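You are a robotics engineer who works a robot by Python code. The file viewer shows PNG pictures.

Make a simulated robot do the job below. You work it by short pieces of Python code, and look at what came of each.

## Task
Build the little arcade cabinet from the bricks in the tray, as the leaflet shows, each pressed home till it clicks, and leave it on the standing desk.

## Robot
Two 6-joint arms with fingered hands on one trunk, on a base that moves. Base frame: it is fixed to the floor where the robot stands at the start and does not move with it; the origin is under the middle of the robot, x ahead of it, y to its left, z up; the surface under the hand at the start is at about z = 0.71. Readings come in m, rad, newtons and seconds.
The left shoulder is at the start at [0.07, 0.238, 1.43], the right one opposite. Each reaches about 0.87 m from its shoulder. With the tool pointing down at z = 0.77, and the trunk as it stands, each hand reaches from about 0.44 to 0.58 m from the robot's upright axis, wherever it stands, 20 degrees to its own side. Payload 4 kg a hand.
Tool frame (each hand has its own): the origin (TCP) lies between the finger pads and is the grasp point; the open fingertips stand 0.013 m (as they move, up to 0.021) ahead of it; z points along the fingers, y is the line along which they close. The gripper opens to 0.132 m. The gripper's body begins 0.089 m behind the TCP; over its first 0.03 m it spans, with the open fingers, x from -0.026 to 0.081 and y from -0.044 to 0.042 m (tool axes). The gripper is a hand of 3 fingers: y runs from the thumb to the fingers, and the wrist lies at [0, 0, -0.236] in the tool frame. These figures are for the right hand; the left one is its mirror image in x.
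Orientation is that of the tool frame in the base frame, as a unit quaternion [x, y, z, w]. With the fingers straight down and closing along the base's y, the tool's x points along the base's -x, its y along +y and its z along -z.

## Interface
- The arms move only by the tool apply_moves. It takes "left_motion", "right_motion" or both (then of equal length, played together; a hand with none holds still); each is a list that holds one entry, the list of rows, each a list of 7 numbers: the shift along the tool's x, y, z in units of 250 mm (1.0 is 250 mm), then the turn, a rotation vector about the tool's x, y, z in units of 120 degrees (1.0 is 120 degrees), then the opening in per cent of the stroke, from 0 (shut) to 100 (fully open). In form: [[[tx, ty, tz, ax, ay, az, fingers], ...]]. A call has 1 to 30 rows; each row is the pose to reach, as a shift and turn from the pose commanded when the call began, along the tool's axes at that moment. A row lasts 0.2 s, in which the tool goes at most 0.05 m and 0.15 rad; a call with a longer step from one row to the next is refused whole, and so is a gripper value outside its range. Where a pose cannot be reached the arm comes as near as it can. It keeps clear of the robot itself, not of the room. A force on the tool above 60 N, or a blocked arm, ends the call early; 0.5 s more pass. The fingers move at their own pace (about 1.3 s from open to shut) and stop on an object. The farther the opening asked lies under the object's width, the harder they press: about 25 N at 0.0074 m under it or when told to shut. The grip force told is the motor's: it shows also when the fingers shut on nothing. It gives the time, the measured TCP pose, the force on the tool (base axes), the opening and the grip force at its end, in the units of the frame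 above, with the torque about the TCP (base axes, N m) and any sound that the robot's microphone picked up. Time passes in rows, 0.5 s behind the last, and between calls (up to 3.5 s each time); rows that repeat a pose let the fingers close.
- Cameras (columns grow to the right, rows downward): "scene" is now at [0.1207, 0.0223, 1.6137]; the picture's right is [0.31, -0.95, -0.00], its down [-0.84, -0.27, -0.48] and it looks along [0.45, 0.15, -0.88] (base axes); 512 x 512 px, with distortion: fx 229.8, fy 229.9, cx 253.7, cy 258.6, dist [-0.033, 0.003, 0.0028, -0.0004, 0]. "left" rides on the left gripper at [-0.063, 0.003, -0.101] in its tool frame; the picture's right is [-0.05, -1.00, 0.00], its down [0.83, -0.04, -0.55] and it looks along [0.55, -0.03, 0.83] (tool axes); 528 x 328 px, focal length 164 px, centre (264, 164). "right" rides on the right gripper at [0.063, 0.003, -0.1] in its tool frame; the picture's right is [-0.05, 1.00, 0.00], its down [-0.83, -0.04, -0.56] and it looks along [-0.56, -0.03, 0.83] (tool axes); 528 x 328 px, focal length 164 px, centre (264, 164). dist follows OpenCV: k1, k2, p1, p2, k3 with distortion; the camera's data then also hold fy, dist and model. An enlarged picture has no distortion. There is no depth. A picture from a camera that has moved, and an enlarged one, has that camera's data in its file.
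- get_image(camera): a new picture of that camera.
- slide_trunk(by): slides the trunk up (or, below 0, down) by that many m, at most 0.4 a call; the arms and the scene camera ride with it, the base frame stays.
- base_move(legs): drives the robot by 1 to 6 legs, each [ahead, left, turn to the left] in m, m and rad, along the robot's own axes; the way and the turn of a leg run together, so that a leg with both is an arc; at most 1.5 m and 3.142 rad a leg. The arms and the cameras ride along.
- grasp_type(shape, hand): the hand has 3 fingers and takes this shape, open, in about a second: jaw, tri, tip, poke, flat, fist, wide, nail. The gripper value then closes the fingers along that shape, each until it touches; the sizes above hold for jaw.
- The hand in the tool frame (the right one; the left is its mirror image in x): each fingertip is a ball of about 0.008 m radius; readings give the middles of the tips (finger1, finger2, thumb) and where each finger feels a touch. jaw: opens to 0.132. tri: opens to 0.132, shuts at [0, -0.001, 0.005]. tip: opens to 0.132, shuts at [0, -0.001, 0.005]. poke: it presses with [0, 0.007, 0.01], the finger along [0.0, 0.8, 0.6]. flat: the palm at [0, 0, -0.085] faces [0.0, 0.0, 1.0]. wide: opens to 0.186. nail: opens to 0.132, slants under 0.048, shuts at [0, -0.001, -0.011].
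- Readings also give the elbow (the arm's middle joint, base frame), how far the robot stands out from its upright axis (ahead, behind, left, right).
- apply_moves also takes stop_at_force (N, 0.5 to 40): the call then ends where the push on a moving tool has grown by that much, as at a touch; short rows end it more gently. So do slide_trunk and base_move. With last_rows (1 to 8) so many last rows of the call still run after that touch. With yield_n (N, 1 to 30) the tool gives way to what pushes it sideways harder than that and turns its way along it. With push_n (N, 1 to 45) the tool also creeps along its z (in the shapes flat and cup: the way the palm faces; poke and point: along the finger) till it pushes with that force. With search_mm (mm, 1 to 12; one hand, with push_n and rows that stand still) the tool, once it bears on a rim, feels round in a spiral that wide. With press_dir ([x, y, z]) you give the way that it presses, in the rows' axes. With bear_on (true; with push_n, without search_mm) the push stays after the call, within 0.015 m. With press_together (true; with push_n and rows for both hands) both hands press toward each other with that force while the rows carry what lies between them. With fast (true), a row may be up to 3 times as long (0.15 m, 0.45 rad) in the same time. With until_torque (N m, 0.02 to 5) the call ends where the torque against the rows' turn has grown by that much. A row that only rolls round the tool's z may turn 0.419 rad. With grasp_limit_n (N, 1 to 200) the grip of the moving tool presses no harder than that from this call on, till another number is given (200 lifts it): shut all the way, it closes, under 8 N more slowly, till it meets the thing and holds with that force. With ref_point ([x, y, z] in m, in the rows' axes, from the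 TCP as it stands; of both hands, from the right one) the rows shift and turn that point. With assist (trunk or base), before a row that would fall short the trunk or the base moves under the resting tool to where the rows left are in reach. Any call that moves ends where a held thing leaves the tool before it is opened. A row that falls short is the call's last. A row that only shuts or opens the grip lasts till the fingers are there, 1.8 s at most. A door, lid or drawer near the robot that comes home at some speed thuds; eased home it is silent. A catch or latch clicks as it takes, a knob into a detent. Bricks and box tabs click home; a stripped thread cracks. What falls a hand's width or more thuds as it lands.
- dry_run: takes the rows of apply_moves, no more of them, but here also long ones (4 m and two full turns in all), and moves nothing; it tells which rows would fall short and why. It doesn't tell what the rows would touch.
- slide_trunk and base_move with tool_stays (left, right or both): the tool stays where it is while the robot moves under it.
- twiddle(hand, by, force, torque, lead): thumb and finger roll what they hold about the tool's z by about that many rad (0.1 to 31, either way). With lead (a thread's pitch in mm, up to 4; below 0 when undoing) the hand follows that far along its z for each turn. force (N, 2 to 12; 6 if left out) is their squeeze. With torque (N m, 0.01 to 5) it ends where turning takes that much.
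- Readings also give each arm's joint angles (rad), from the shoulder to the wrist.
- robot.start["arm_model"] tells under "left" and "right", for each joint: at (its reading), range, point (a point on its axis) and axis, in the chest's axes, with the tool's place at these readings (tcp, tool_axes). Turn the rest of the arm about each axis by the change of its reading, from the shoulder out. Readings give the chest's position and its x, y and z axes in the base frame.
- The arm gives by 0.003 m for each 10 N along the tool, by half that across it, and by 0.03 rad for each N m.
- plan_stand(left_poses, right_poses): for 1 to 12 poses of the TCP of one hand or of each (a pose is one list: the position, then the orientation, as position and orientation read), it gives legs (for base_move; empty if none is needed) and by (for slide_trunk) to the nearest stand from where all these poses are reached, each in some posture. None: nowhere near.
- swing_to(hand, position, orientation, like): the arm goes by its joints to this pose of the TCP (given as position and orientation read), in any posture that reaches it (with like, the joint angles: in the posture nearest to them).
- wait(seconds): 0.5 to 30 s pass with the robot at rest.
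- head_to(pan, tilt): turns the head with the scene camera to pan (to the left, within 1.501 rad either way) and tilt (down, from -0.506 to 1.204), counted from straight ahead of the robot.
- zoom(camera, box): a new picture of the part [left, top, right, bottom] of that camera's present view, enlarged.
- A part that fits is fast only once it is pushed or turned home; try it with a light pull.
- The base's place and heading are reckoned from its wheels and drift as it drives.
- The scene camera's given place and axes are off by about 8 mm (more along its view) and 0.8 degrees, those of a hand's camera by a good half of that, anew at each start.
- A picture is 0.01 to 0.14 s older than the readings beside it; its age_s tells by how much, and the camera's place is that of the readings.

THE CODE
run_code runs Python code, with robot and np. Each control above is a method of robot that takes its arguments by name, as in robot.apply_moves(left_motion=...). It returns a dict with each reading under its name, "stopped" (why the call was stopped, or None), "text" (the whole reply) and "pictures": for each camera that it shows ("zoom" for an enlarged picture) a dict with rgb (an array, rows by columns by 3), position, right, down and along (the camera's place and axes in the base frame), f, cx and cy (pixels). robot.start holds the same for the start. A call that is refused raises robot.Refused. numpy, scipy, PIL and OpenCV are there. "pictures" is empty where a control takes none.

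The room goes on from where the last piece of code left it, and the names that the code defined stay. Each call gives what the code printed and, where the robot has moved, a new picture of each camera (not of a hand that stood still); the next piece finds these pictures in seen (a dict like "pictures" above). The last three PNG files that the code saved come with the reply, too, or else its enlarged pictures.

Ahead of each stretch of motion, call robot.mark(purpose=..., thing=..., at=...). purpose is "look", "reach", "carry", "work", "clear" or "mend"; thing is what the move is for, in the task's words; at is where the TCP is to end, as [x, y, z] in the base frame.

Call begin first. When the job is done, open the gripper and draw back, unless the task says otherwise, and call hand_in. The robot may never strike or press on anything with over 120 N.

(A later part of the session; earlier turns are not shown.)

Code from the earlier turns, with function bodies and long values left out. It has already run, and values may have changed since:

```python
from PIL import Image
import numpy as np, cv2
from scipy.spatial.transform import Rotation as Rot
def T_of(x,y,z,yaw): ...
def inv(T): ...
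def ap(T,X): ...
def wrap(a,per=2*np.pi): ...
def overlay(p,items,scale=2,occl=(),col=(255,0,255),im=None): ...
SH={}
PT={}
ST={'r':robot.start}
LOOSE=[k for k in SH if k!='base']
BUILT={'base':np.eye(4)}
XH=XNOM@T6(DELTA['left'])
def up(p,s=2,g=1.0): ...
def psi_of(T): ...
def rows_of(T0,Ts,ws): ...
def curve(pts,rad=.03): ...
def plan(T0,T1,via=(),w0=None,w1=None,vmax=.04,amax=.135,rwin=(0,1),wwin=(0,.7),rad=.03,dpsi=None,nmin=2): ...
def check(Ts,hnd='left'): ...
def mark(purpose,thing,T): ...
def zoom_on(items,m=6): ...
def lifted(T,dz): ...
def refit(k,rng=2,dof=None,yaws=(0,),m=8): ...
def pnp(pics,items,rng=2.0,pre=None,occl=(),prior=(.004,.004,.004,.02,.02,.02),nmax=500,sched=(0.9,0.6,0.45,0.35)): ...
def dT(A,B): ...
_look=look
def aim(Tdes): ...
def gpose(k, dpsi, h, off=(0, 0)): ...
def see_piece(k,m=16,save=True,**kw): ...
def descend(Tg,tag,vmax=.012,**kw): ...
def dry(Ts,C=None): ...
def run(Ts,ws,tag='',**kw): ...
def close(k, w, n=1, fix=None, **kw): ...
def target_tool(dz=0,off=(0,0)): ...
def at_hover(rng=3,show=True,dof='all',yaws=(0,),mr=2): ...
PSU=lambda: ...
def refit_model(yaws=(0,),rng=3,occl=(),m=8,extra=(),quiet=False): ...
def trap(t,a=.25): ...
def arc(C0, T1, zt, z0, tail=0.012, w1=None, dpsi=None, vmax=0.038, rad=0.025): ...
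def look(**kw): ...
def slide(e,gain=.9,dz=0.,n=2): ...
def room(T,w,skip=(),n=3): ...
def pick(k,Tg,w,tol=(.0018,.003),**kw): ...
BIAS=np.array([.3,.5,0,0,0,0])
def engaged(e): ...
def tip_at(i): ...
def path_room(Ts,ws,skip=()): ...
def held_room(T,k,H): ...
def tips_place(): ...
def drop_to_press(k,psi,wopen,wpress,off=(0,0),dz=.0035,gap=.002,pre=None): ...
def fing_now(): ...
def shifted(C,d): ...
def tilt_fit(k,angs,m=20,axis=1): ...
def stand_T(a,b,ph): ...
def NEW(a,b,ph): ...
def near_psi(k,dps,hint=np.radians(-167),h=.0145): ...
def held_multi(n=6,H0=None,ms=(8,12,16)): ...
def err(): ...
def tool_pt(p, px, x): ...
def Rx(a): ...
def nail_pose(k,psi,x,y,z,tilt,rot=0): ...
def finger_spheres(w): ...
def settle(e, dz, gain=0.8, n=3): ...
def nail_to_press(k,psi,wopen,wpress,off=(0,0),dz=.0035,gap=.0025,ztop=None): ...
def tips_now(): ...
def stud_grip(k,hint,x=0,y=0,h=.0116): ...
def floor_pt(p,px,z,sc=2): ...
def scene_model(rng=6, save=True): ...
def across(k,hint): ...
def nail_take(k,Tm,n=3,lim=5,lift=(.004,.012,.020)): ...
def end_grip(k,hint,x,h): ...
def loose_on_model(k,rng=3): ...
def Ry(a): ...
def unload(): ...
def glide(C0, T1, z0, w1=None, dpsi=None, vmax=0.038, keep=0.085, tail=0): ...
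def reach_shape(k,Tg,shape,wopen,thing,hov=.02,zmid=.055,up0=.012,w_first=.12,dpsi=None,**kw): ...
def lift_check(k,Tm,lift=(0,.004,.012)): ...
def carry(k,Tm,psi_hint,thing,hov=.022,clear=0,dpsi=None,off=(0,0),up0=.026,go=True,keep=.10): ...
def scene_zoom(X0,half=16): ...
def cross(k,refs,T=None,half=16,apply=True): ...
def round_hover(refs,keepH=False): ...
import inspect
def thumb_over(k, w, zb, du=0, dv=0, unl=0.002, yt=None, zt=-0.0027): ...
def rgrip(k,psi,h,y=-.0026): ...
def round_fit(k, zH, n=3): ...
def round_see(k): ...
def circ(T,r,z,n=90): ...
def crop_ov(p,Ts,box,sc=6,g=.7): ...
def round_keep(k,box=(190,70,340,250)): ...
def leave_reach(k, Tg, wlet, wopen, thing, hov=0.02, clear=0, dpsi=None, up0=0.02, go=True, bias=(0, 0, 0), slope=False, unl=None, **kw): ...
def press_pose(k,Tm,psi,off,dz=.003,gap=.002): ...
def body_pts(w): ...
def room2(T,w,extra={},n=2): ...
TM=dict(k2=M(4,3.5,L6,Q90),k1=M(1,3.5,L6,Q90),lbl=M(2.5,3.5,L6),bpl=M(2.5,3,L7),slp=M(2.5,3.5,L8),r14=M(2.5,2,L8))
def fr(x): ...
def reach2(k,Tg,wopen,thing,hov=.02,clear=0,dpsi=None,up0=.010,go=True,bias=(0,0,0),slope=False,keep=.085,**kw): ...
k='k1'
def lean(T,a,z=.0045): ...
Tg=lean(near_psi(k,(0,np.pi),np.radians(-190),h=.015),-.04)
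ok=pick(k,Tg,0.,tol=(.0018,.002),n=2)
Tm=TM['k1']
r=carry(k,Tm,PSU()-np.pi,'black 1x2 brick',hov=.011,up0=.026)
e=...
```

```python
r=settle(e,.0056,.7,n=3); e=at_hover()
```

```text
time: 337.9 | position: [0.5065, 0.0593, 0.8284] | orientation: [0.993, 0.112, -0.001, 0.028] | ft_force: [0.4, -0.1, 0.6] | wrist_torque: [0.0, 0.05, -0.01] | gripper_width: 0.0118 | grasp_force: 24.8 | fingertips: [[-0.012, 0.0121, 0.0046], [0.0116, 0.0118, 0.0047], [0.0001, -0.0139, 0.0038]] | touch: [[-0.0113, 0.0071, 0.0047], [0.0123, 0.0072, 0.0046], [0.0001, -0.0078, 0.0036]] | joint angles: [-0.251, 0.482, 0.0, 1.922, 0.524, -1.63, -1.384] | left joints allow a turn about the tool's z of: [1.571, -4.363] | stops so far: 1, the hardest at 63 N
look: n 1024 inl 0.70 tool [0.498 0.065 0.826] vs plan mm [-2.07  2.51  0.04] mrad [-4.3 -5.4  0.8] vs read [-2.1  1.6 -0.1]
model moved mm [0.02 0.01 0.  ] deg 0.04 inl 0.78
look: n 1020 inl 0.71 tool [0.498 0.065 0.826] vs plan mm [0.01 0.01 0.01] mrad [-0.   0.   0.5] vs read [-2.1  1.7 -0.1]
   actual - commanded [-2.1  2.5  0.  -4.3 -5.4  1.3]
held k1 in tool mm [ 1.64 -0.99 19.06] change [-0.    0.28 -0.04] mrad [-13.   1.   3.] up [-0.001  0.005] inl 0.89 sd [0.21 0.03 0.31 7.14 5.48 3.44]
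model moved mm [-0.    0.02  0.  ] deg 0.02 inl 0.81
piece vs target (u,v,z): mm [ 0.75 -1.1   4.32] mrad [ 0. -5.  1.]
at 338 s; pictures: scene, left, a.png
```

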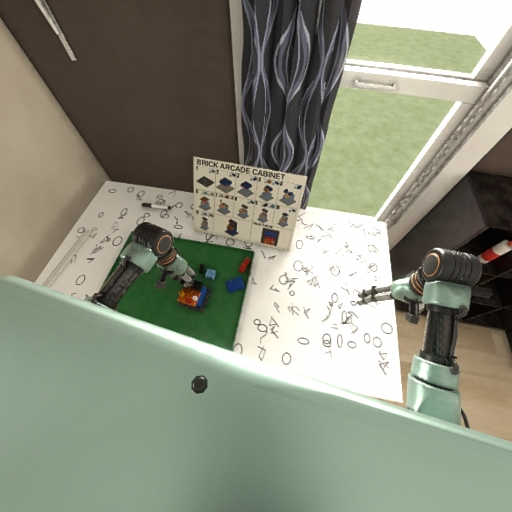

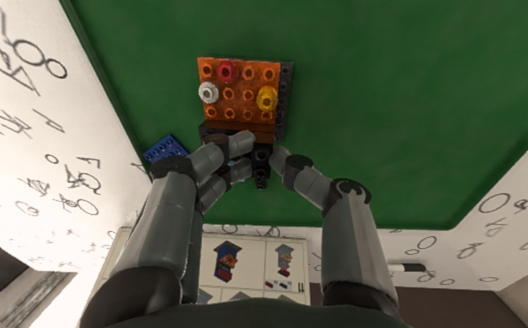

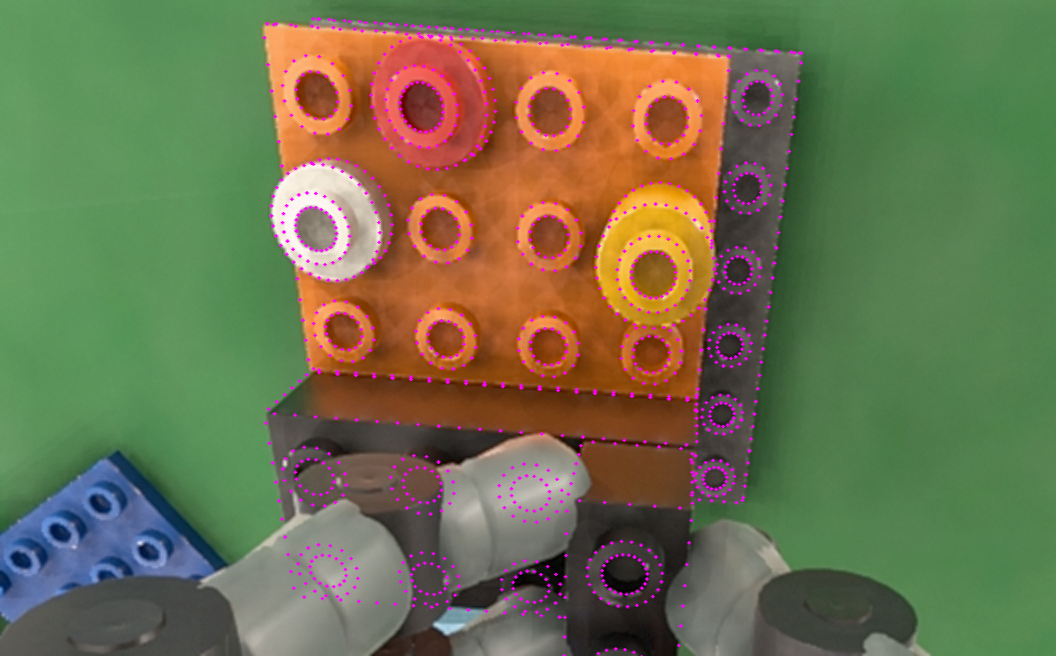

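```python
r=slide(e,gain=.6,dz=-.0009,n=2); e=at_hover(); print(engaged(e))
```

```text
time: 338.5 | position: [0.509, 0.0592, 0.8268] | orientation: [0.993, 0.112, -0.001, 0.028] | ft_force: [0.3, -0.7, 0.2] | wrist_torque: [-0.03, -0.01, -0.01] | gripper_width: 0.0118 | grasp_force: 25.0 | fingertips: [[-0.012, 0.0121, 0.0046], [0.0116, 0.0118, 0.0047], [0.0001, -0.0139, 0.0038]] | touch: [[-0.0112, 0.0071, 0.0054], [0.0116, 0.0071, 0.0052], [0.0005, -0.0085, 0.0049]] | joint angles: [-0.246, 0.478, 0.0, 1.92, 0.52, -1.632, -1.386] | left joints allow a turn about the tool's z of: [1.571, -4.363] | stops so far: 1, the hardest at 63 N
look: n 990 inl 0.71 tool [0.5   0.065 0.826] vs plan mm [-1.17  1.68  0.94] mrad [-3.7 -5.6  1.9] vs read [-2.2  2.1  0.8]
   actual - commanded [-1.2  1.7  0.9 -3.7 -5.6  1.9]
held k1 in tool mm [ 1.42 -1.42 18.8 ] change [-0.23 -0.42 -0.26] mrad [18. -3. -1.] up [ 0.006 -0.012] inl 0.90 sd [0.22 0.04 0.33 6.46 5.58 3.74]
model moved mm [0.02 0.02 0.  ] deg 0.03 inl 0.75
piece vs target (u,v,z): mm [0.9  0.01 4.55] mrad [-3. 13.  1.]
False
at 339 s; pictures: scene, a.png
```

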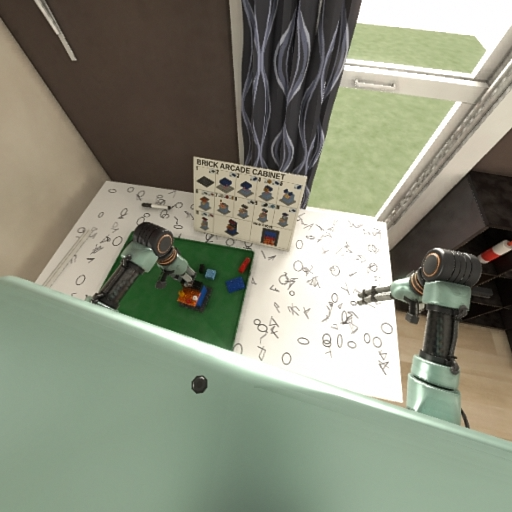

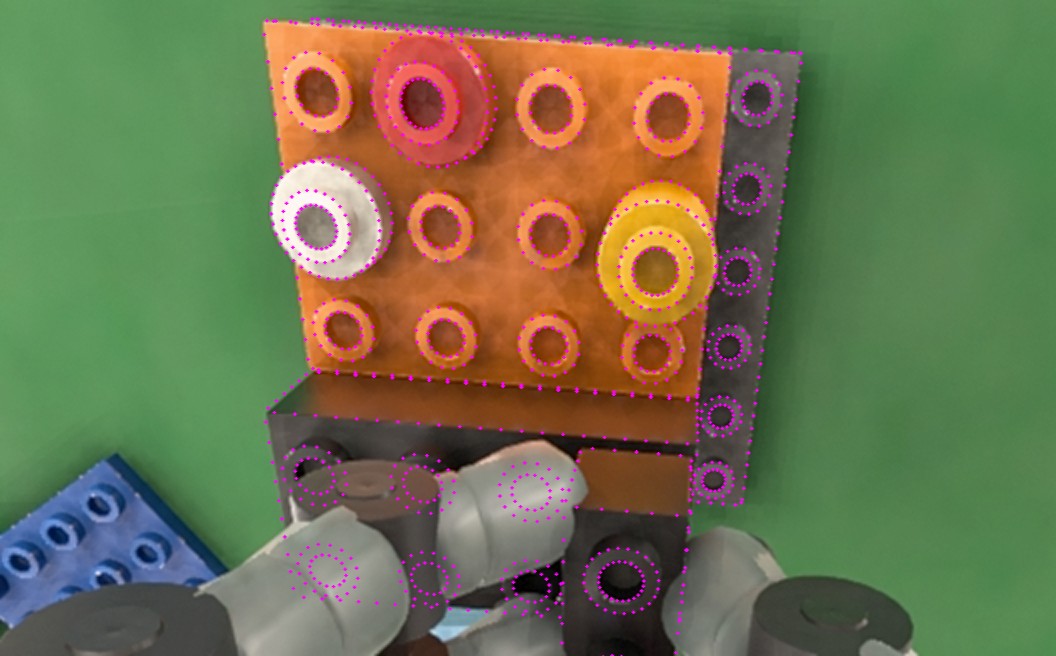

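```python
e[0]=.001
r=slide(e,gain=.7,dz=-.0012,n=2); e=at_hover(); print(engaged(e))
```

```text
time: 339.1 | position: [0.5083, 0.0588, 0.8262] | orientation: [0.993, 0.112, 0.0, 0.028] | ft_force: [-0.3, 0.4, -0.8] | wrist_torque: [0.0, 0.02, 0.0] | gripper_width: 0.0118 | grasp_force: 24.6 | fingertips: [[-0.012, 0.0121, 0.0046], [0.0116, 0.0118, 0.0047], [0.0001, -0.0139, 0.0038]] | touch: [[-0.0114, 0.0071, 0.0059], [0.0112, 0.0078, 0.0045], [0.0002, -0.0078, 0.0043]] | joint angles: [-0.246, 0.478, 0.0, 1.916, 0.518, -1.63, -1.388] | left joints allow a turn about the tool's z of: [1.571, -4.363] | stops so far: 1, the hardest at 63 N
look: n 993 inl 0.66 tool [0.499 0.066 0.825] vs plan mm [-1.19  1.96  1.51] mrad [-4.8 -4.3  3.3] vs read [-2.5  3.   0.4]
model moved mm [ 0.02 -0.03  0.  ] deg -0.07 inl 0.72
look: n 993 inl 0.68 tool [0.499 0.066 0.825] vs plan mm [ 0.02 -0.03 -0.02] mrad [ 0.2 -0.6 -0.5] vs read [-2.5  3.   0.4]
   actual - commanded [-1.2  1.9  1.5 -4.6 -4.8  2.7]
held k1 in tool mm [ 1.56 -1.02 19.03] change [0.14 0.4  0.23] mrad [-19.   0.   3.] up [0.002 0.007] inl 0.91 sd [0.22 0.03 0.32 5.98 5.3  3.25]
model moved mm [-0.01 -0.    0.  ] deg -0.02 inl 0.74
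piece vs target (u,v,z): mm [0.31 0.14 3.69] mrad [-3. -6.  1.]
True
at 339 s; pictures: scene, a.png
```

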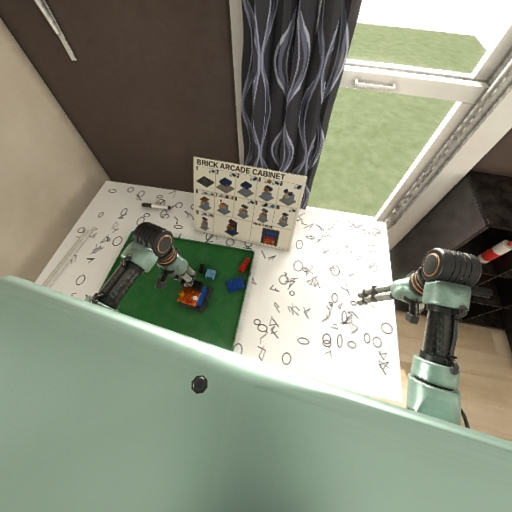

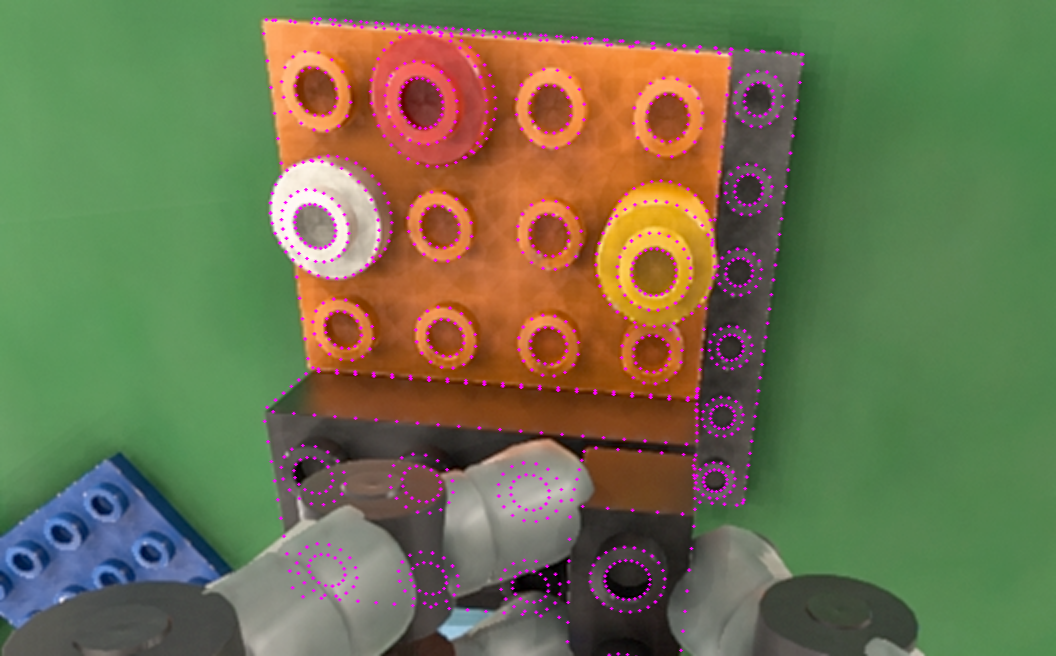

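```python
def press_grip(k,F,n=6,d=(0,0,0)):
    mark('work',ST['thing'],target_tool(0)); C1=shifted(ST['C'],d); pd=(inv(ST['C'])[:3,:3]@np.array([0,0,-1.])).round(4).tolist()
    return run([C1]*n,[ST['w']]*n,'press '+k,push_n=F,press_dir=pd)
r=press_grip(k,12,n=6,d=(-.0002,0,0)); e=at_hover()
```

```text
time: 340.5 | position: [0.5083, 0.059, 0.8222] | orientation: [0.993, 0.111, 0.002, 0.028] | ft_force: [-2.4, 0.4, 11.8] | mean force: [-1.62, 0.78, 8.68] | wrist_torque: [-0.01, 0.02, -0.02] | gripper_width: 0.0122 | grasp_force: 24.9 | fingertips: [[-0.012, 0.0121, 0.0046], [0.0116, 0.0118, 0.0047], [0.0001, -0.0139, 0.0038]] | touch: [[-0.0104, 0.0077, 0.0039], [0.0126, 0.0068, 0.0038], [-0.0003, -0.0098, 0.003]] | joint angles: [-0.243, 0.468, 0.0, 1.899, 0.508, -1.618, -1.4] | left joints allow a turn about the tool's z of: [1.571, -4.363] | heard: click | stops so far: 1, the hardest at 63 N
look: n 992 inl 0.71 tool [0.5   0.066 0.82 ] vs plan mm [-1.75  3.04  0.79] mrad [-0.  -2.7  5.5] vs read [-2.2  2.7 -0.2]
   actual - commanded [-1.2  2.6  4.7 -5.1 -8.2  6. ]
held k1 in tool mm [ 0.98 -0.95 17.72] change [-0.57  0.07 -1.32] mrad [-12.  -6.   1.] up [0.002 0.017] inl 0.93 sd [0.25 0.03 0.36 7.79 6.12 3.22]
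model moved mm [ 0.01 -0.02  0.  ] deg -0.02 inl 0.81
piece vs target (u,v,z): mm [ 0.29 -0.31  0.32] mrad [ -6. -16.   0.]
at 341 s; pictures: scene, left, a.png
```

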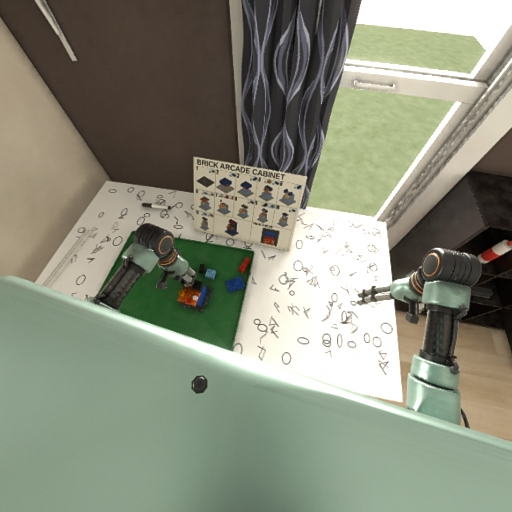

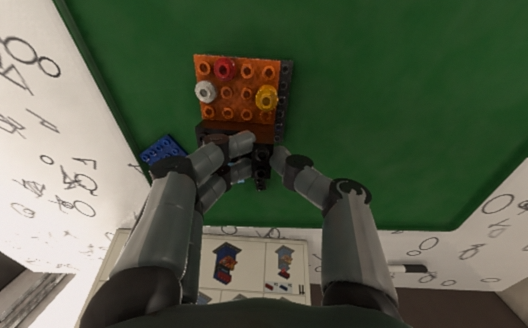

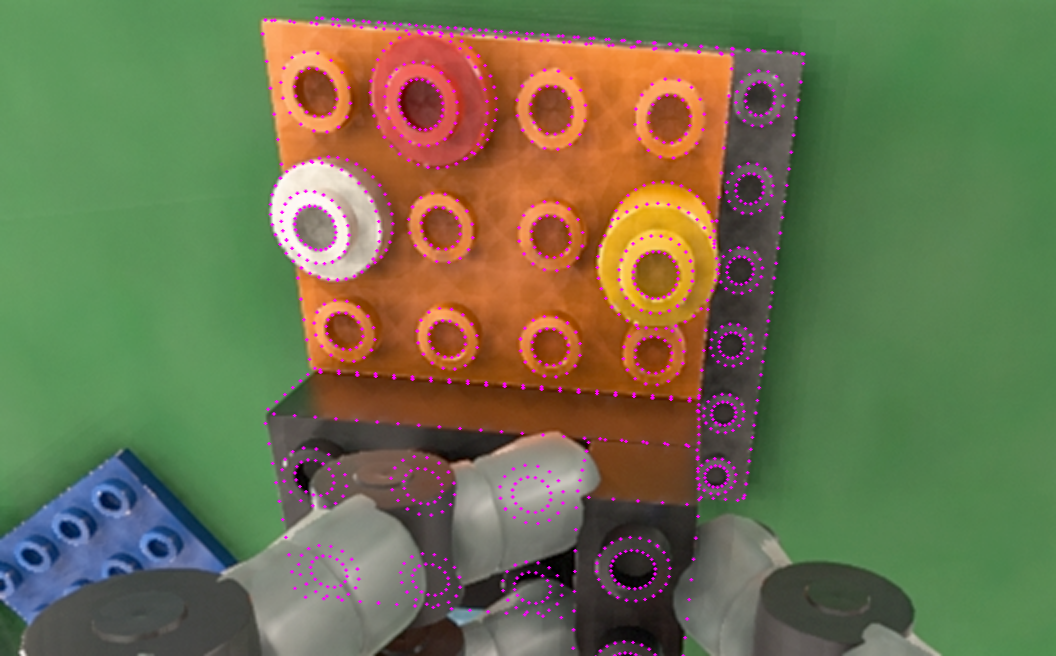

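```python
BUILT['k1']=ST['Tm'].copy()
def leave_reach(k,Tg,wlet,wopen,thing,hov=.02,clear=0,dpsi=None,up0=.020,go=True,bias=(0,0,0),slope=False,unl=None,keep=.085,**kw):
    # takes the press off, lets go, and goes on to the next piece
    d=ST['D'][2]/1000 if unl is None else unl; Cs=ST['C']; U=[lifted(Cs,d*.5),lifted(Cs,d*.8)] if d>.0015 else []; C0=U[-1] if U else Cs
    pre=U+[C0]; wpre=[ST['w']]*len(U)+[wlet]
    D0=ST['D'].copy(); z0=ST['T'][2,3]+up0; ST['D']=BIAS+np.r_[bias,0,0,0]; Th=aim(lifted(Tg,hov)); D1=ST['D']; ST['D']=D0; w0=ST['w']; ST['w']=wlet
    Ts,ws=glide(C0,Th,z0,w1=wopen,dpsi=dpsi,tail=.012,keep=keep) if slope else arc(C0,Th,max(clear,z0+.010),z0,w1=wopen,dpsi=dpsi); ST['w']=w0
    far=[(T,w) for T,w in zip(Ts,ws) if np.linalg.norm((T-C0)[:2,3])>.004]; pr=path_room(*zip(*far)); m=min(pr,key=lambda a:a[1]); m2=min([(room2(T,w,n=1) or [('-',99)])[0] for T,w in far],key=lambda a:a[1])
    dr=dry(Ts[-30:]); print('rows',len(pre),len(Ts),'least room on the way',m,'body',m2,dr[:200],'room at the grip',fr(room(Tg,wopen,skip=(k,))))
    if not go or m[1]<2 or m2[1]<6 or not dr.startswith('every') or len(Ts)>60: print('NOT MOVED',pr); return None
    mark('clear',ST['thing'],lifted(C0,up0)); r=run(pre,wpre,'let go',quiet=True,**kw); ST['held']=None
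    ST['Tg']=Tg.copy(); ST['thing']=thing; mark('reach',thing,Tg)
    if len(Ts)>30: run(Ts[:30],ws[:30],'reach '+k,quiet=True); Ts,ws=Ts[30:],ws[30:]
    r=run(Ts,ws,'reach '+k); ST['D']=D1; return r
k='k2'; print(refit(k)[1]['inl'] if False else '')
def k2grip(): return lean(gpose('k2',np.pi,.015,(-.0025,.0013)),-.04)
Tg=k2grip(); dp=wrap(psi_of(Tg)-psi_of(ST['C']))%(2*np.pi); print(np.degrees([psi_of(Tg),dp]))
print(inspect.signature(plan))
r=leave_reach(k,Tg,.024,.019,'black 1x2 brick',hov=.021,dpsi=dp,bias=(-1,1.5,0),go=False)
```

```text
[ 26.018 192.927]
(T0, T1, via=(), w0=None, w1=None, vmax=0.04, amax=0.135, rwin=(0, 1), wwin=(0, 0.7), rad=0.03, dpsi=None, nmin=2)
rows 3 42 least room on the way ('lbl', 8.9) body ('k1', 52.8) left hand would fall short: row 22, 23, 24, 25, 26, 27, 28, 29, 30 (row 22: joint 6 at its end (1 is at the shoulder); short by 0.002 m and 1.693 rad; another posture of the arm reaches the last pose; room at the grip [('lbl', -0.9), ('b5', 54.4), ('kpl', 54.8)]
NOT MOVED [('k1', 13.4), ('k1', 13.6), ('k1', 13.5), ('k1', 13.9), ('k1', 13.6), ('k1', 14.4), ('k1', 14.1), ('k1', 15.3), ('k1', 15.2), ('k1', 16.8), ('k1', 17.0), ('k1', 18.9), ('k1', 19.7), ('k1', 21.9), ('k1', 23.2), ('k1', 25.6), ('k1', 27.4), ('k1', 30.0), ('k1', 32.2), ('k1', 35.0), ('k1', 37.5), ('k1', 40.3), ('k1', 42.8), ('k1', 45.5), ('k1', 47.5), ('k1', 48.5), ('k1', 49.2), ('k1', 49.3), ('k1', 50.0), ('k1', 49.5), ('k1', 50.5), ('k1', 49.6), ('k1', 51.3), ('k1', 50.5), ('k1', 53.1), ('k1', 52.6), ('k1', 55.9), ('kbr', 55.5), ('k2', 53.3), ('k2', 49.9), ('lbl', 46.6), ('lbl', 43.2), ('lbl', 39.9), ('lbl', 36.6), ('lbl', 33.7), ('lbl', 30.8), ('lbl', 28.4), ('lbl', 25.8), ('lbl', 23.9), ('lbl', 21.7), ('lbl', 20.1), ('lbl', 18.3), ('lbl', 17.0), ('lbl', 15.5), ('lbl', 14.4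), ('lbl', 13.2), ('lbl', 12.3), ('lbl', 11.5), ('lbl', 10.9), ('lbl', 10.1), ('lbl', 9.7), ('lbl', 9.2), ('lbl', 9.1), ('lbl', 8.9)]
at 341 s; pictures: scene
```

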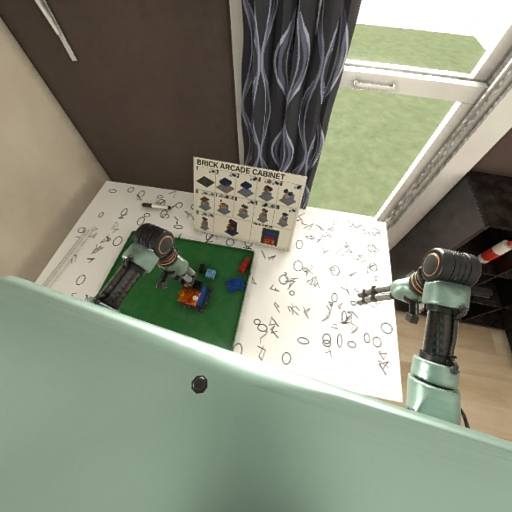

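```python
_rows_of=rows_of if '_rows_of' not in globals() else _rows_of
def rows_of(T0,Ts,ws):
    R=[list(a) for a in _rows_of(T0,Ts,ws)]; prev=np.zeros(3); u=np.radians(120)
    for row in R:
        v=np.array(row[3:6])*u; n=np.linalg.norm(v)
        if n>1:
            v2=v*(1-2*np.pi/n)
            if np.linalg.norm(v2-prev)<np.linalg.norm(v-prev): v=v2; row[3:6]=[float(a) for a in v/u]
        prev=v
    return R
def steady(C0,T1,z0,w0,w1,dpsi,via=None,amax=.146,nup=2,tail=1):
    # rises, then turns at a steady pace along the whole way
    n=int(np.ceil(abs(dpsi)/amax))+1; inc=np.r_[.5,np.ones(n-2),.5]; a=np.cumsum(inc)/inc.sum()
    Ts=[C0.copy() for i in range(nup)]
    for i,T in enumerate(Ts): T[2,3]=C0[2,3]+(z0-C0[2,3])*((i+1)/nup)**1.3
    P0=Ts[-1][:3,3]; via=via if via is not None else [[*P0[:2],z0+.010],[*T1[:2,3],z0+.010]]
    Cv=curve([P0,*via,T1[:3,3]],.03); S=np.r_[0,np.cumsum(np.linalg.norm(np.diff(Cv,axis=0),axis=1))]; N=n+tail; ss=trap(np.arange(1,N+1)/N,.2)*S[-1]
    Rz=lambda t:Rot.from_rotvec([0,0,t]).as_matrix(); rest=Rot.from_matrix((Rz(dpsi)@C0[:3,:3]).T@T1[:3,:3]).as_rotvec(); ws=[w0]*nup
    for i in range(N):
        t=a[min(i,n-1)]; T=np.eye(4); T[:3,:3]=Rz(dpsi*t)@C0[:3,:3]@Rot.from_rotvec(rest*t).as_matrix(); T[:3,3]=[np.interp(ss[i],S,Cv[:,j]) for j in range(3)]; Ts.append(T); ws.append(w1 if i>=2 else w0)
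    return Ts,ws
d=ST['D'][2]/1000; Cs=ST['C']; U=[lifted(Cs,d*.5),lifted(Cs,d*.8)]; C0=U[-1]
D0=ST['D'].copy(); ST['D']=BIAS+np.r_[-1,1.5,0,0,0,0]; Th=aim(lifted(Tg,.021)); D1=ST['D']; ST['D']=D0
dp=wrap(psi_of(Th)-psi_of(C0))%(2*np.pi)
Ts,ws=steady(C0,Th,ST['T'][2,3]+.021,.024,.019,dp)
far=[(T,w) for T,w in zip(Ts,ws)][1:]; pr=path_room(*zip(*far)); print(len(Ts),min(pr,key=lambda a:a[1]),min([(room2(T,w,n=1) or [('-',99)])[0] for T,w in far],key=lambda a:a[1]))
print(dry(Ts)); print(check(Ts)[:2])
```

```text
28 ('k1', 8.8) ('k1', 52.8)
every row is in reach
(np.float64(4.1389698953617e-06), array([0.906, 0.623, 0.539, 2.309, 0.288, 1.227]))
at 341 s; pictures: scene
```

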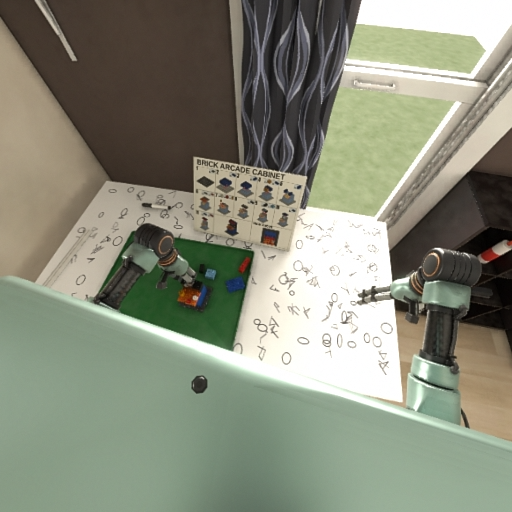

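```python
mark('clear',ST['thing'],lifted(C0,.02)); r=run(U+[C0],[0.,0.,.024],'let go',quiet=True); ST['held']=None
ST['Tg']=Tg.copy(); mark('reach','black 1x2 brick',Tg); r=run(Ts,ws,'reach '+k); ST['D']=D1
see_piece(k,m=20); print('want',((inv(lifted(Tg,.021))@PT[k])[:3,3]*1000).round(2), ST['D'])
T,inf,p=refit('lbl',m=10)
if inf['inl']>.5: PT['lbl']=T
Tg=k2grip(); print(fr(room(Tg,.019,skip=(k,))))
```

```text
time: 347.9 | position: [0.6033, 0.078, 0.7556] | orientation: [-0.221, 0.975, 0.018, -0.007] | ft_force: [-0.1, -0.3, 0.6] | wrist_torque: [-0.04, 0.02, 0.02] | gripper_width: 0.0186 | grasp_force: 0.2 | fingertips: [[-0.0122, 0.0173, 0.0051], [0.0123, 0.017, 0.0052], [0.0, -0.0188, 0.0035]] | joint angles: [0.101, 0.223, 0.0, 1.388, 0.187, -1.503, 1.775] | left joints allow a turn about the tool's z of: [4.712, -1.222] | stops so far: 1, the hardest at 63 N
look: n 816 inl 0.54 tool [0.596 0.085 0.754] vs plan mm [-1.08  1.44  0.98] mrad [ 3.2  9.4 -8.5] vs read [-0.5  2.   1. ]
model moved mm [ 0.21 -1.55  0.  ] deg 0.81 inl 0.37
   actual - commanded [-1.1  1.4  1.   3.2  9.4 -8.5]
k2 moved mm [-0.1   0.11  0.  ] deg -0.07 inl 0.72
   in tool mm [ 1.65 -2.62 41.61]
want [ 2.54 -2.61 40.62] [-1.084  1.44   0.981  3.217  9.374 -8.499]
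lbl moved mm [-0.12  0.    0.  ] deg -0.20 inl 0.88
[('lbl', -0.9), ('b5', 54.4), ('kpl', 54.8)]
at 348 s; pictures: scene, left, a.png
```

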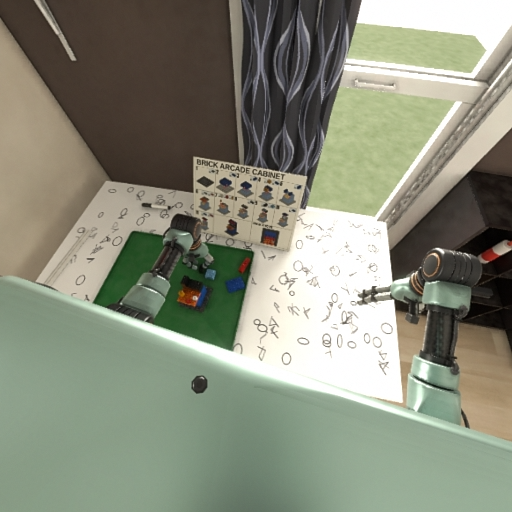

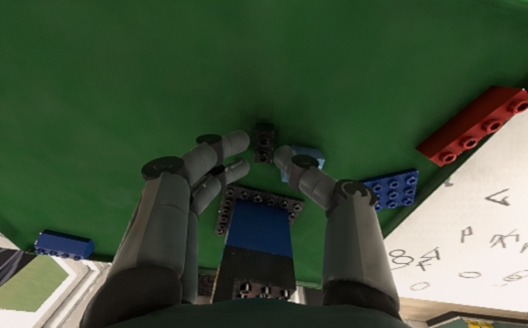

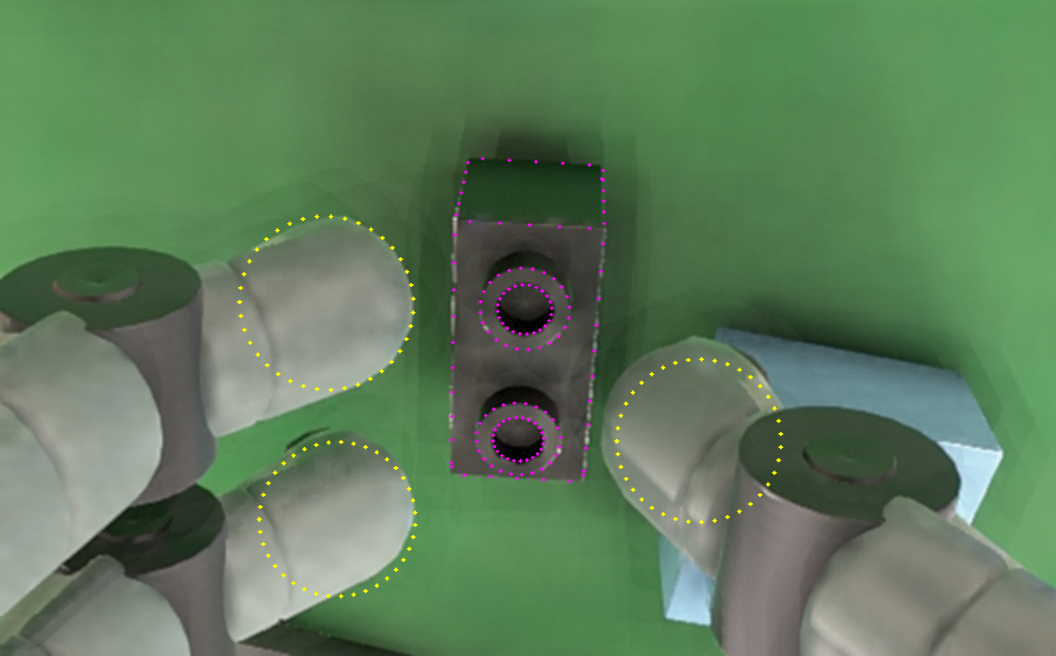

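```python
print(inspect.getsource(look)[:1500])
f=_look(items=[(SH[q],PT[q]) for q in LOOSE],log=False)
refit_model(yaws=(0,-1,1,2),rng=4,m=8)
f=look(); refit_model(rng=1,m=8); pb=ST['pb']
Image.fromarray(overlay(pb,[(SH[q],PT['base']@Tq) for q,Tq in BUILT.items()],im=up(pb,2,.75))).save('a.png')
see_piece(k,m=20,save=False)
```

```text
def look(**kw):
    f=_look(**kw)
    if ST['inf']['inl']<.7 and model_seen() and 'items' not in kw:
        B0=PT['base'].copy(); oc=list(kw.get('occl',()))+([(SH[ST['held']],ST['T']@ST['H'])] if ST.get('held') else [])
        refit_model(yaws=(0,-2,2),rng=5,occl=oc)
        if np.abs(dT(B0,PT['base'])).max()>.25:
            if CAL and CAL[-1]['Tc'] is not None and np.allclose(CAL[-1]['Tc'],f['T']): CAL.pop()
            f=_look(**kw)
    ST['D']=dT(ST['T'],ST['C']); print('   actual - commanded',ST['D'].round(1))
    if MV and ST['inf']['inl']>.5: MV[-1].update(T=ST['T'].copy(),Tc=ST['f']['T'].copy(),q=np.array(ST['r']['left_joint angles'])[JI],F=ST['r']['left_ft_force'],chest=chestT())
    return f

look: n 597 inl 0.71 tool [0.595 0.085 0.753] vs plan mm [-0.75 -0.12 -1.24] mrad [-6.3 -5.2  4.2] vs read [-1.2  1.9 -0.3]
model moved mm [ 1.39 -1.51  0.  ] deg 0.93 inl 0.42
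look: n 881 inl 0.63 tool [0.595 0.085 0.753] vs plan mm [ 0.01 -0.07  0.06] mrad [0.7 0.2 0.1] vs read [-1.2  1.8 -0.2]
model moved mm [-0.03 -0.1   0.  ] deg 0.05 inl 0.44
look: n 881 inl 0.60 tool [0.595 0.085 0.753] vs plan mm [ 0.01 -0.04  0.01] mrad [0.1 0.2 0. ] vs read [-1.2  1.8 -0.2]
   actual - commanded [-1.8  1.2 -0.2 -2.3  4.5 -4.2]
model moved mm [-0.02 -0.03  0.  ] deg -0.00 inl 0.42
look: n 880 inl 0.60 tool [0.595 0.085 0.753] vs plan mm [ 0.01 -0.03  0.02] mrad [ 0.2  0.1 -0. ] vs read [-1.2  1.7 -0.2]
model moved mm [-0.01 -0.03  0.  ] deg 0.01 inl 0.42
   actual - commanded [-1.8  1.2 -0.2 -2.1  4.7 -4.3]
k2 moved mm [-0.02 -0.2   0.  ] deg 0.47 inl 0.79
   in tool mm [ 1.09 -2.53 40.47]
at 348 s; pictures: a.png
```

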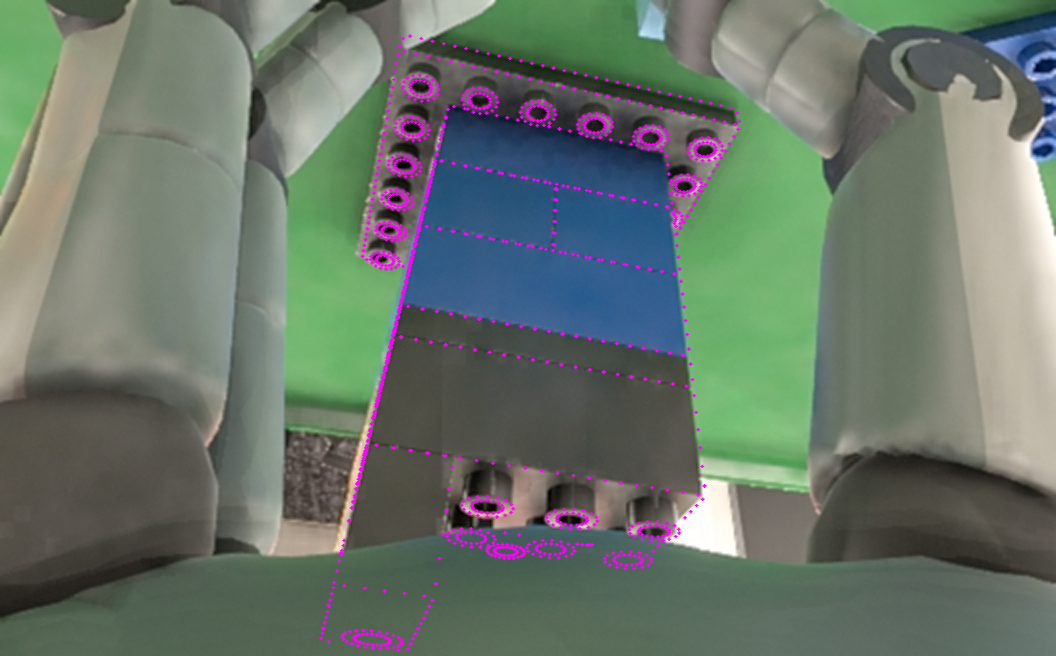

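```python
Tg=k2grip(); ST['Tg']=Tg
r=descend(Tg,'down '+k,vmax=.008); see_piece(k,m=20); d=(inv(ST['T'])@PT[k])[:3,3]-(inv(Tg)@PT[k])[:3,3]; print(d*1000)
```

```text
time: 349.1 | position: [0.6048, 0.0787, 0.7349] | orientation: [-0.229, 0.973, 0.019, -0.005] | ft_force: [0.6, 0.4, 0.4] | wrist_torque: [0.01, 0.01, 0.0] | gripper_width: 0.0186 | grasp_force: 0.2 | fingertips: [[-0.0122, 0.0173, 0.0051], [0.0123, 0.017, 0.0052], [0.0, -0.0188, 0.0035]] | joint angles: [0.12, 0.208, 0.0, 1.3, 0.171, -1.433, 1.78] | left joints allow a turn about the tool's z of: [4.712, -1.222] | stops so far: 1, the hardest at 63 N
look: n 547 inl 0.67 tool [0.597 0.084 0.732] vs plan mm [-0.73 -0.05 -0.11] mrad [-2.8  7.4  1.5] vs read [-0.3  0.7  0.1]
model moved mm [-0.17 -0.05  0.  ] deg -0.04 inl 0.48
look: n 546 inl 0.65 tool [0.597 0.084 0.733] vs plan mm [0.05 0.01 0.09] mrad [ 0.4  0.7 -0.3] vs read [-0.3  0.8  0.2]
   actual - commanded [-0.7 -0.  -0.  -2.4  8.1  1.2]
k2 moved mm [-0.04 -0.03  0.  ] deg 0.01 inl 0.87
   in tool mm [ 2.94 -0.34 19.85]
[0.387 1.582 0.218]
at 349 s; pictures: scene, left, a.png
```

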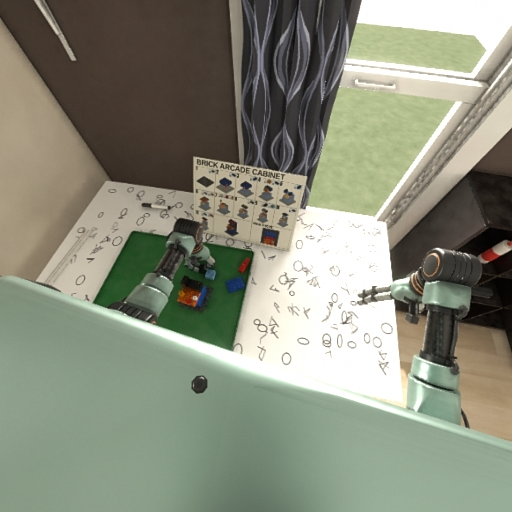

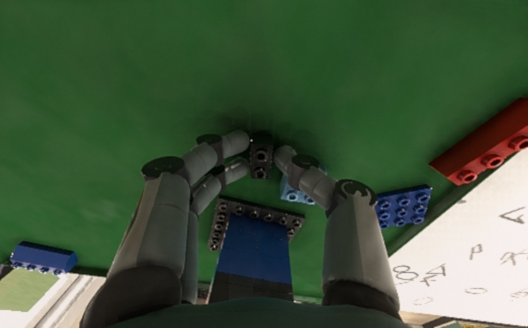

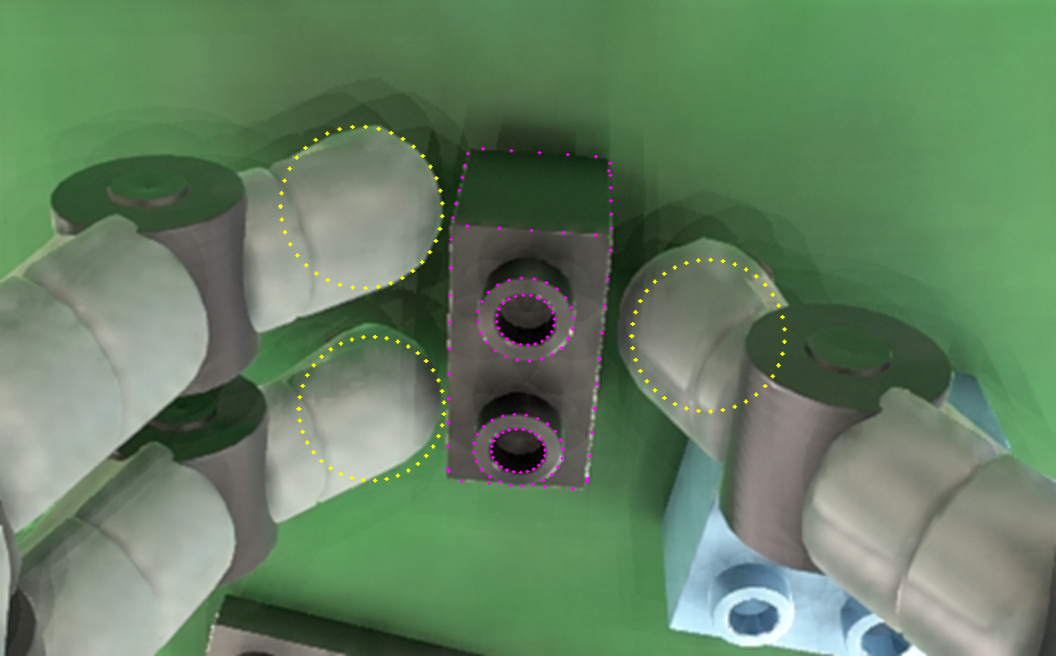

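```python
r=close(k,0.,n=2,fix=ST['T']@T_of(.001,0,0,0)); print((ap(inv(ST['H']),np.array(ST['r']['left_fingertips']))*1000).round(1))
```

```text
time: 350.2 | position: [0.6048, 0.0784, 0.7357] | orientation: [-0.229, 0.973, 0.019, -0.004] | ft_force: [0.4, 0.1, -0.8] | mean force: [0.0, 0.56, 0.03] | wrist_torque: [0.0, -0.03, -0.02] | gripper_width: 0.0118 | grasp_force: 24.7 | fingertips: [[-0.0117, 0.0129, 0.0045], [0.0123, 0.0123, 0.0047], [0.0004, -0.0141, 0.0032]] | touch: [[-0.0125, 0.0082, 0.0053], [0.0112, 0.0085, 0.0048], [0.0003, -0.0081, 0.0038]] | joint angles: [0.115, 0.209, 0.0, 1.307, 0.171, -1.435, 1.78] | left joints allow a turn about the tool's z of: [4.712, -1.222] | stops so far: 1, the hardest at 63 N
look: n 412 inl 0.69 tool [0.595 0.084 0.733] vs plan mm [-1.33  0.68  0.24] mrad [ 0.2 -6.7  7. ] vs read [-2.5  1.8 -0.3]
model moved mm [ 0.07 -0.51  0.  ] deg 0.63 inl 0.52
look: n 411 inl 0.67 tool [0.595 0.084 0.733] vs plan mm [-0.11 -0.04  0.1 ] mrad [ 0.8 -0.2  0.8] vs read [-2.6  1.7 -0.2]
   actual - commanded [-2.1  0.6  0.3 -1.4  1.2  9. ]
held k2 in tool mm [ 1.65 -0.71 18.96] change [ 0.57  0.81 -1.18] mrad [ 18. -15. -25.] up [-0.023  0.009] inl 0.89 sd [0.31 0.03 0.45 6.49 7.55 3.59]
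[[-13.7 -12.6  15. ]
 [ 10.3 -12.3  15.1]
 [ -1.3  14.3  15. ]]
at 350 s; pictures: scene, left, a.png
```

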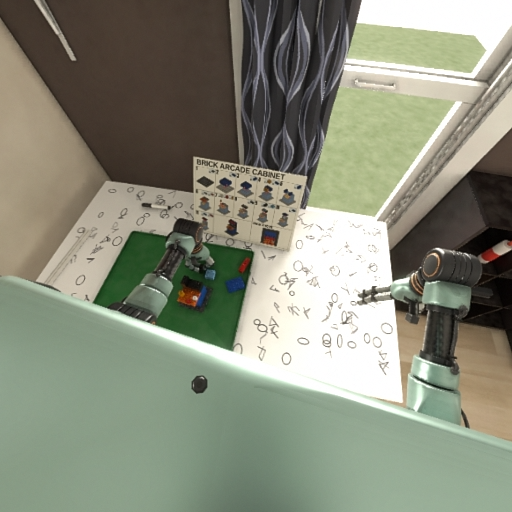

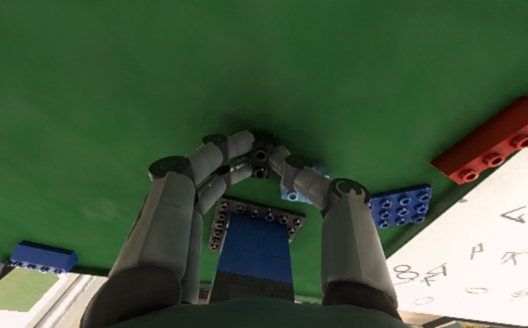

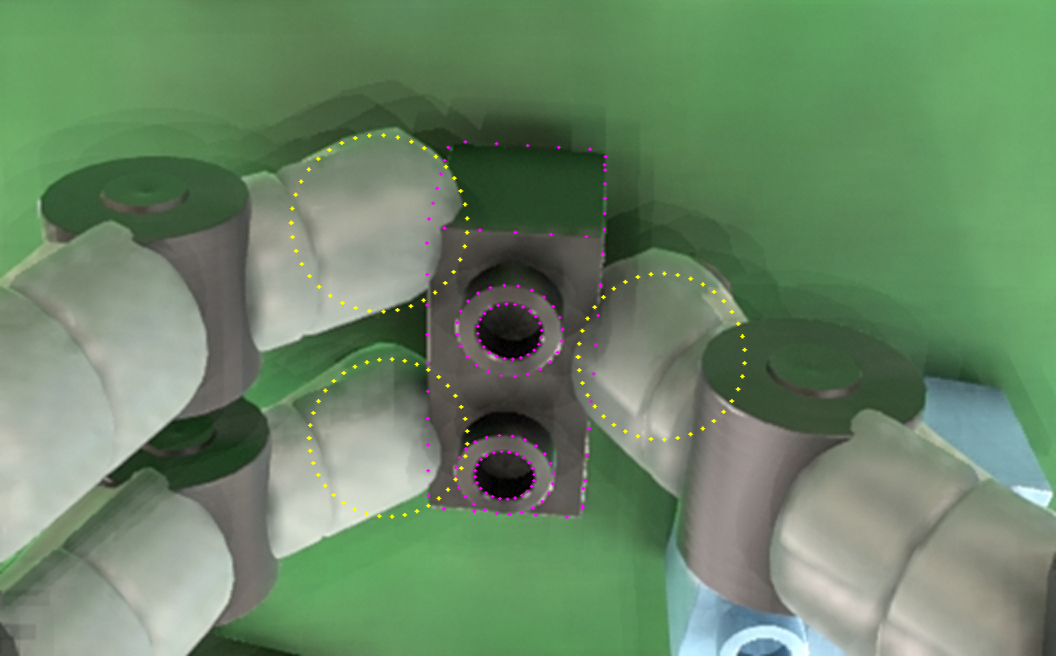

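```python
Tm=TM['k2']
r=carry(k,Tm,PSU(),'black 1x2 brick',hov=.011,up0=.026)
if r is not None: e=at_hover(mr=3,yaws=(0,-1.5,1.5))
```

```text
rows 9 least room: fingers ('kbr', 13.2) piece ('kbr', 6.7) psi 14
time: 352.5 | position: [0.5236, 0.0137, 0.8343] | orientation: [-0.119, 0.992, 0.027, -0.011] | ft_force: [-0.5, -0.5, 0.3] | wrist_torque: [0.0, -0.03, 0.01] | gripper_width: 0.0117 | grasp_force: 24.9 | fingertips: [[-0.0117, 0.0129, 0.0045], [0.0123, 0.0123, 0.0047], [0.0004, -0.0141, 0.0032]] | touch: [[-0.012, 0.0081, 0.0054], [0.0115, 0.0083, 0.0045], [0.0005, -0.0085, 0.0035]] | joint angles: [-0.195, 0.162, 0.0, 1.969, 0.108, -1.787, 1.66] | left joints allow a turn about the tool's z of: [4.538, -1.222] | stops so far: 1, the hardest at 63 N
look: n 909 inl 0.47 tool [0.514 0.017 0.831] vs plan mm [-1.77  0.71 -0.8 ] mrad [ 1.9 -5.8  8.6] vs read [-2.7 -0.6 -0.9]
model moved mm [-0.11  0.94  0.  ] deg -1.43 inl 0.46
look: n 1055 inl 0.63 tool [0.515 0.018 0.832] vs plan mm [0.91 0.35 0.42] mrad [-3.2  7.9 -0.3] vs read [-1.8 -0.2 -0.5]
   actual - commanded [-0.9  1.1 -0.4 -1.3  2.1  8.3]
held k2 in tool mm [ 2.04 -0.73 19.36] change [ 0.39 -0.02  0.4 ] mrad [-1.  9.  4.] up [0.011 0.003] inl 0.89 sd [0.24 0.03 0.34 6.13 5.26 3.16]
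model moved mm [-0.02  0.04  0.  ] deg -0.07 inl 0.57
piece vs target (u,v,z): mm [1.25 0.08 9.93] mrad [-11.  -0.  31.]
at 352 s; pictures: scene, left, a.png
```

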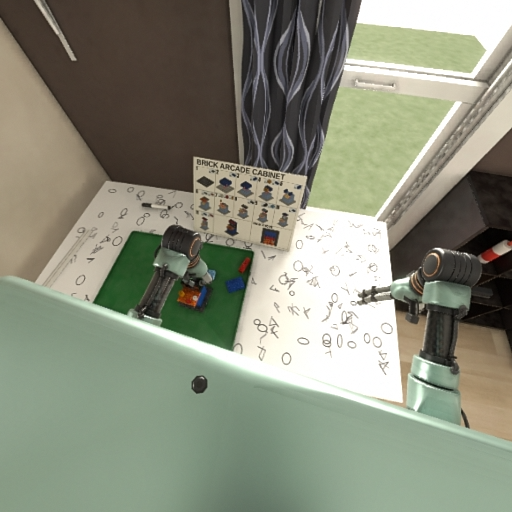

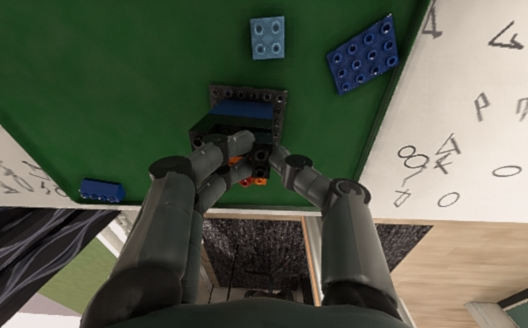

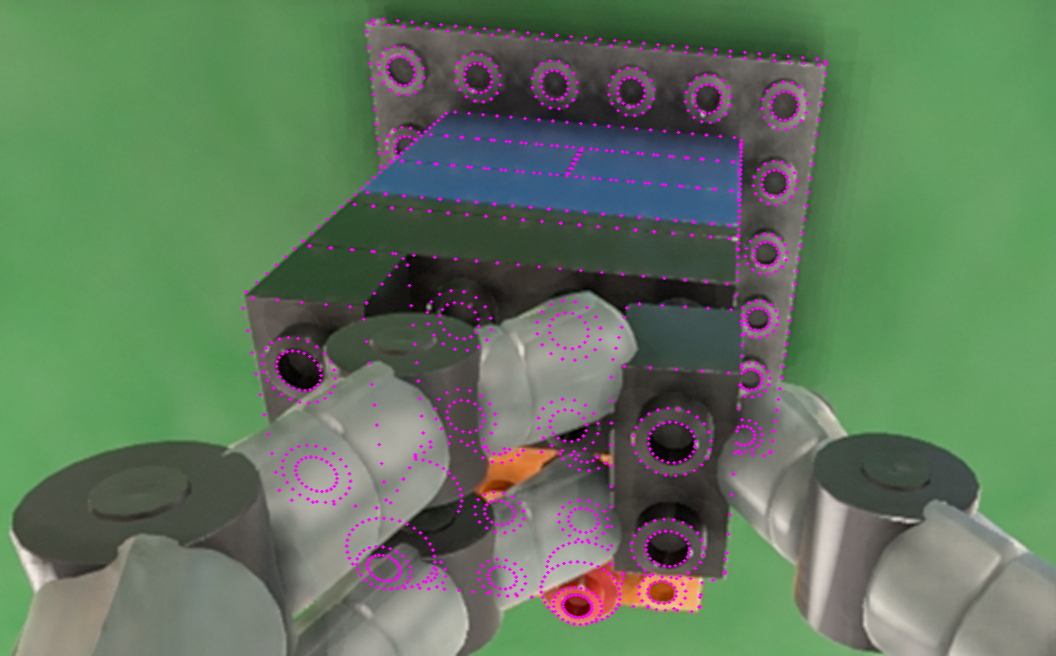

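```python
def rel_fit(n=2,m=3,top=None):
    # hand camera against the model alone
    k=ST['held']; its=[(SH[q],PT['base']@Tq) for q,Tq in BUILT.items()]; T0=ST['T'].copy(); oc=[(SH[k],T0@ST['H'])] if k else []
    p=zoom_on(its,m=m); Tc,inf=pnp([p],its,rng=1,occl=oc,sched=(.6,.45,.35),nmax=1200); T=Tc@inv(XH)
    print('model only: inl %.2f'%inf['inl'],'tool change',dT(T,T0).round(2)); return T
T=rel_fit(); T0=ST['T']; ST['T']=T; e2=err(); ST['T']=T0
Image.fromarray(up(ST['pb'],2,.6)).save('a.png')
```

```text
model only: inl 0.59 tool change [ 0.12  0.19  0.17 -1.96  0.69  1.25]
piece vs target (u,v,z): mm [ 1.14  0.21 10.1 ] mrad [-12.  -2.  32.]
at 352 s; pictures: a.png
```

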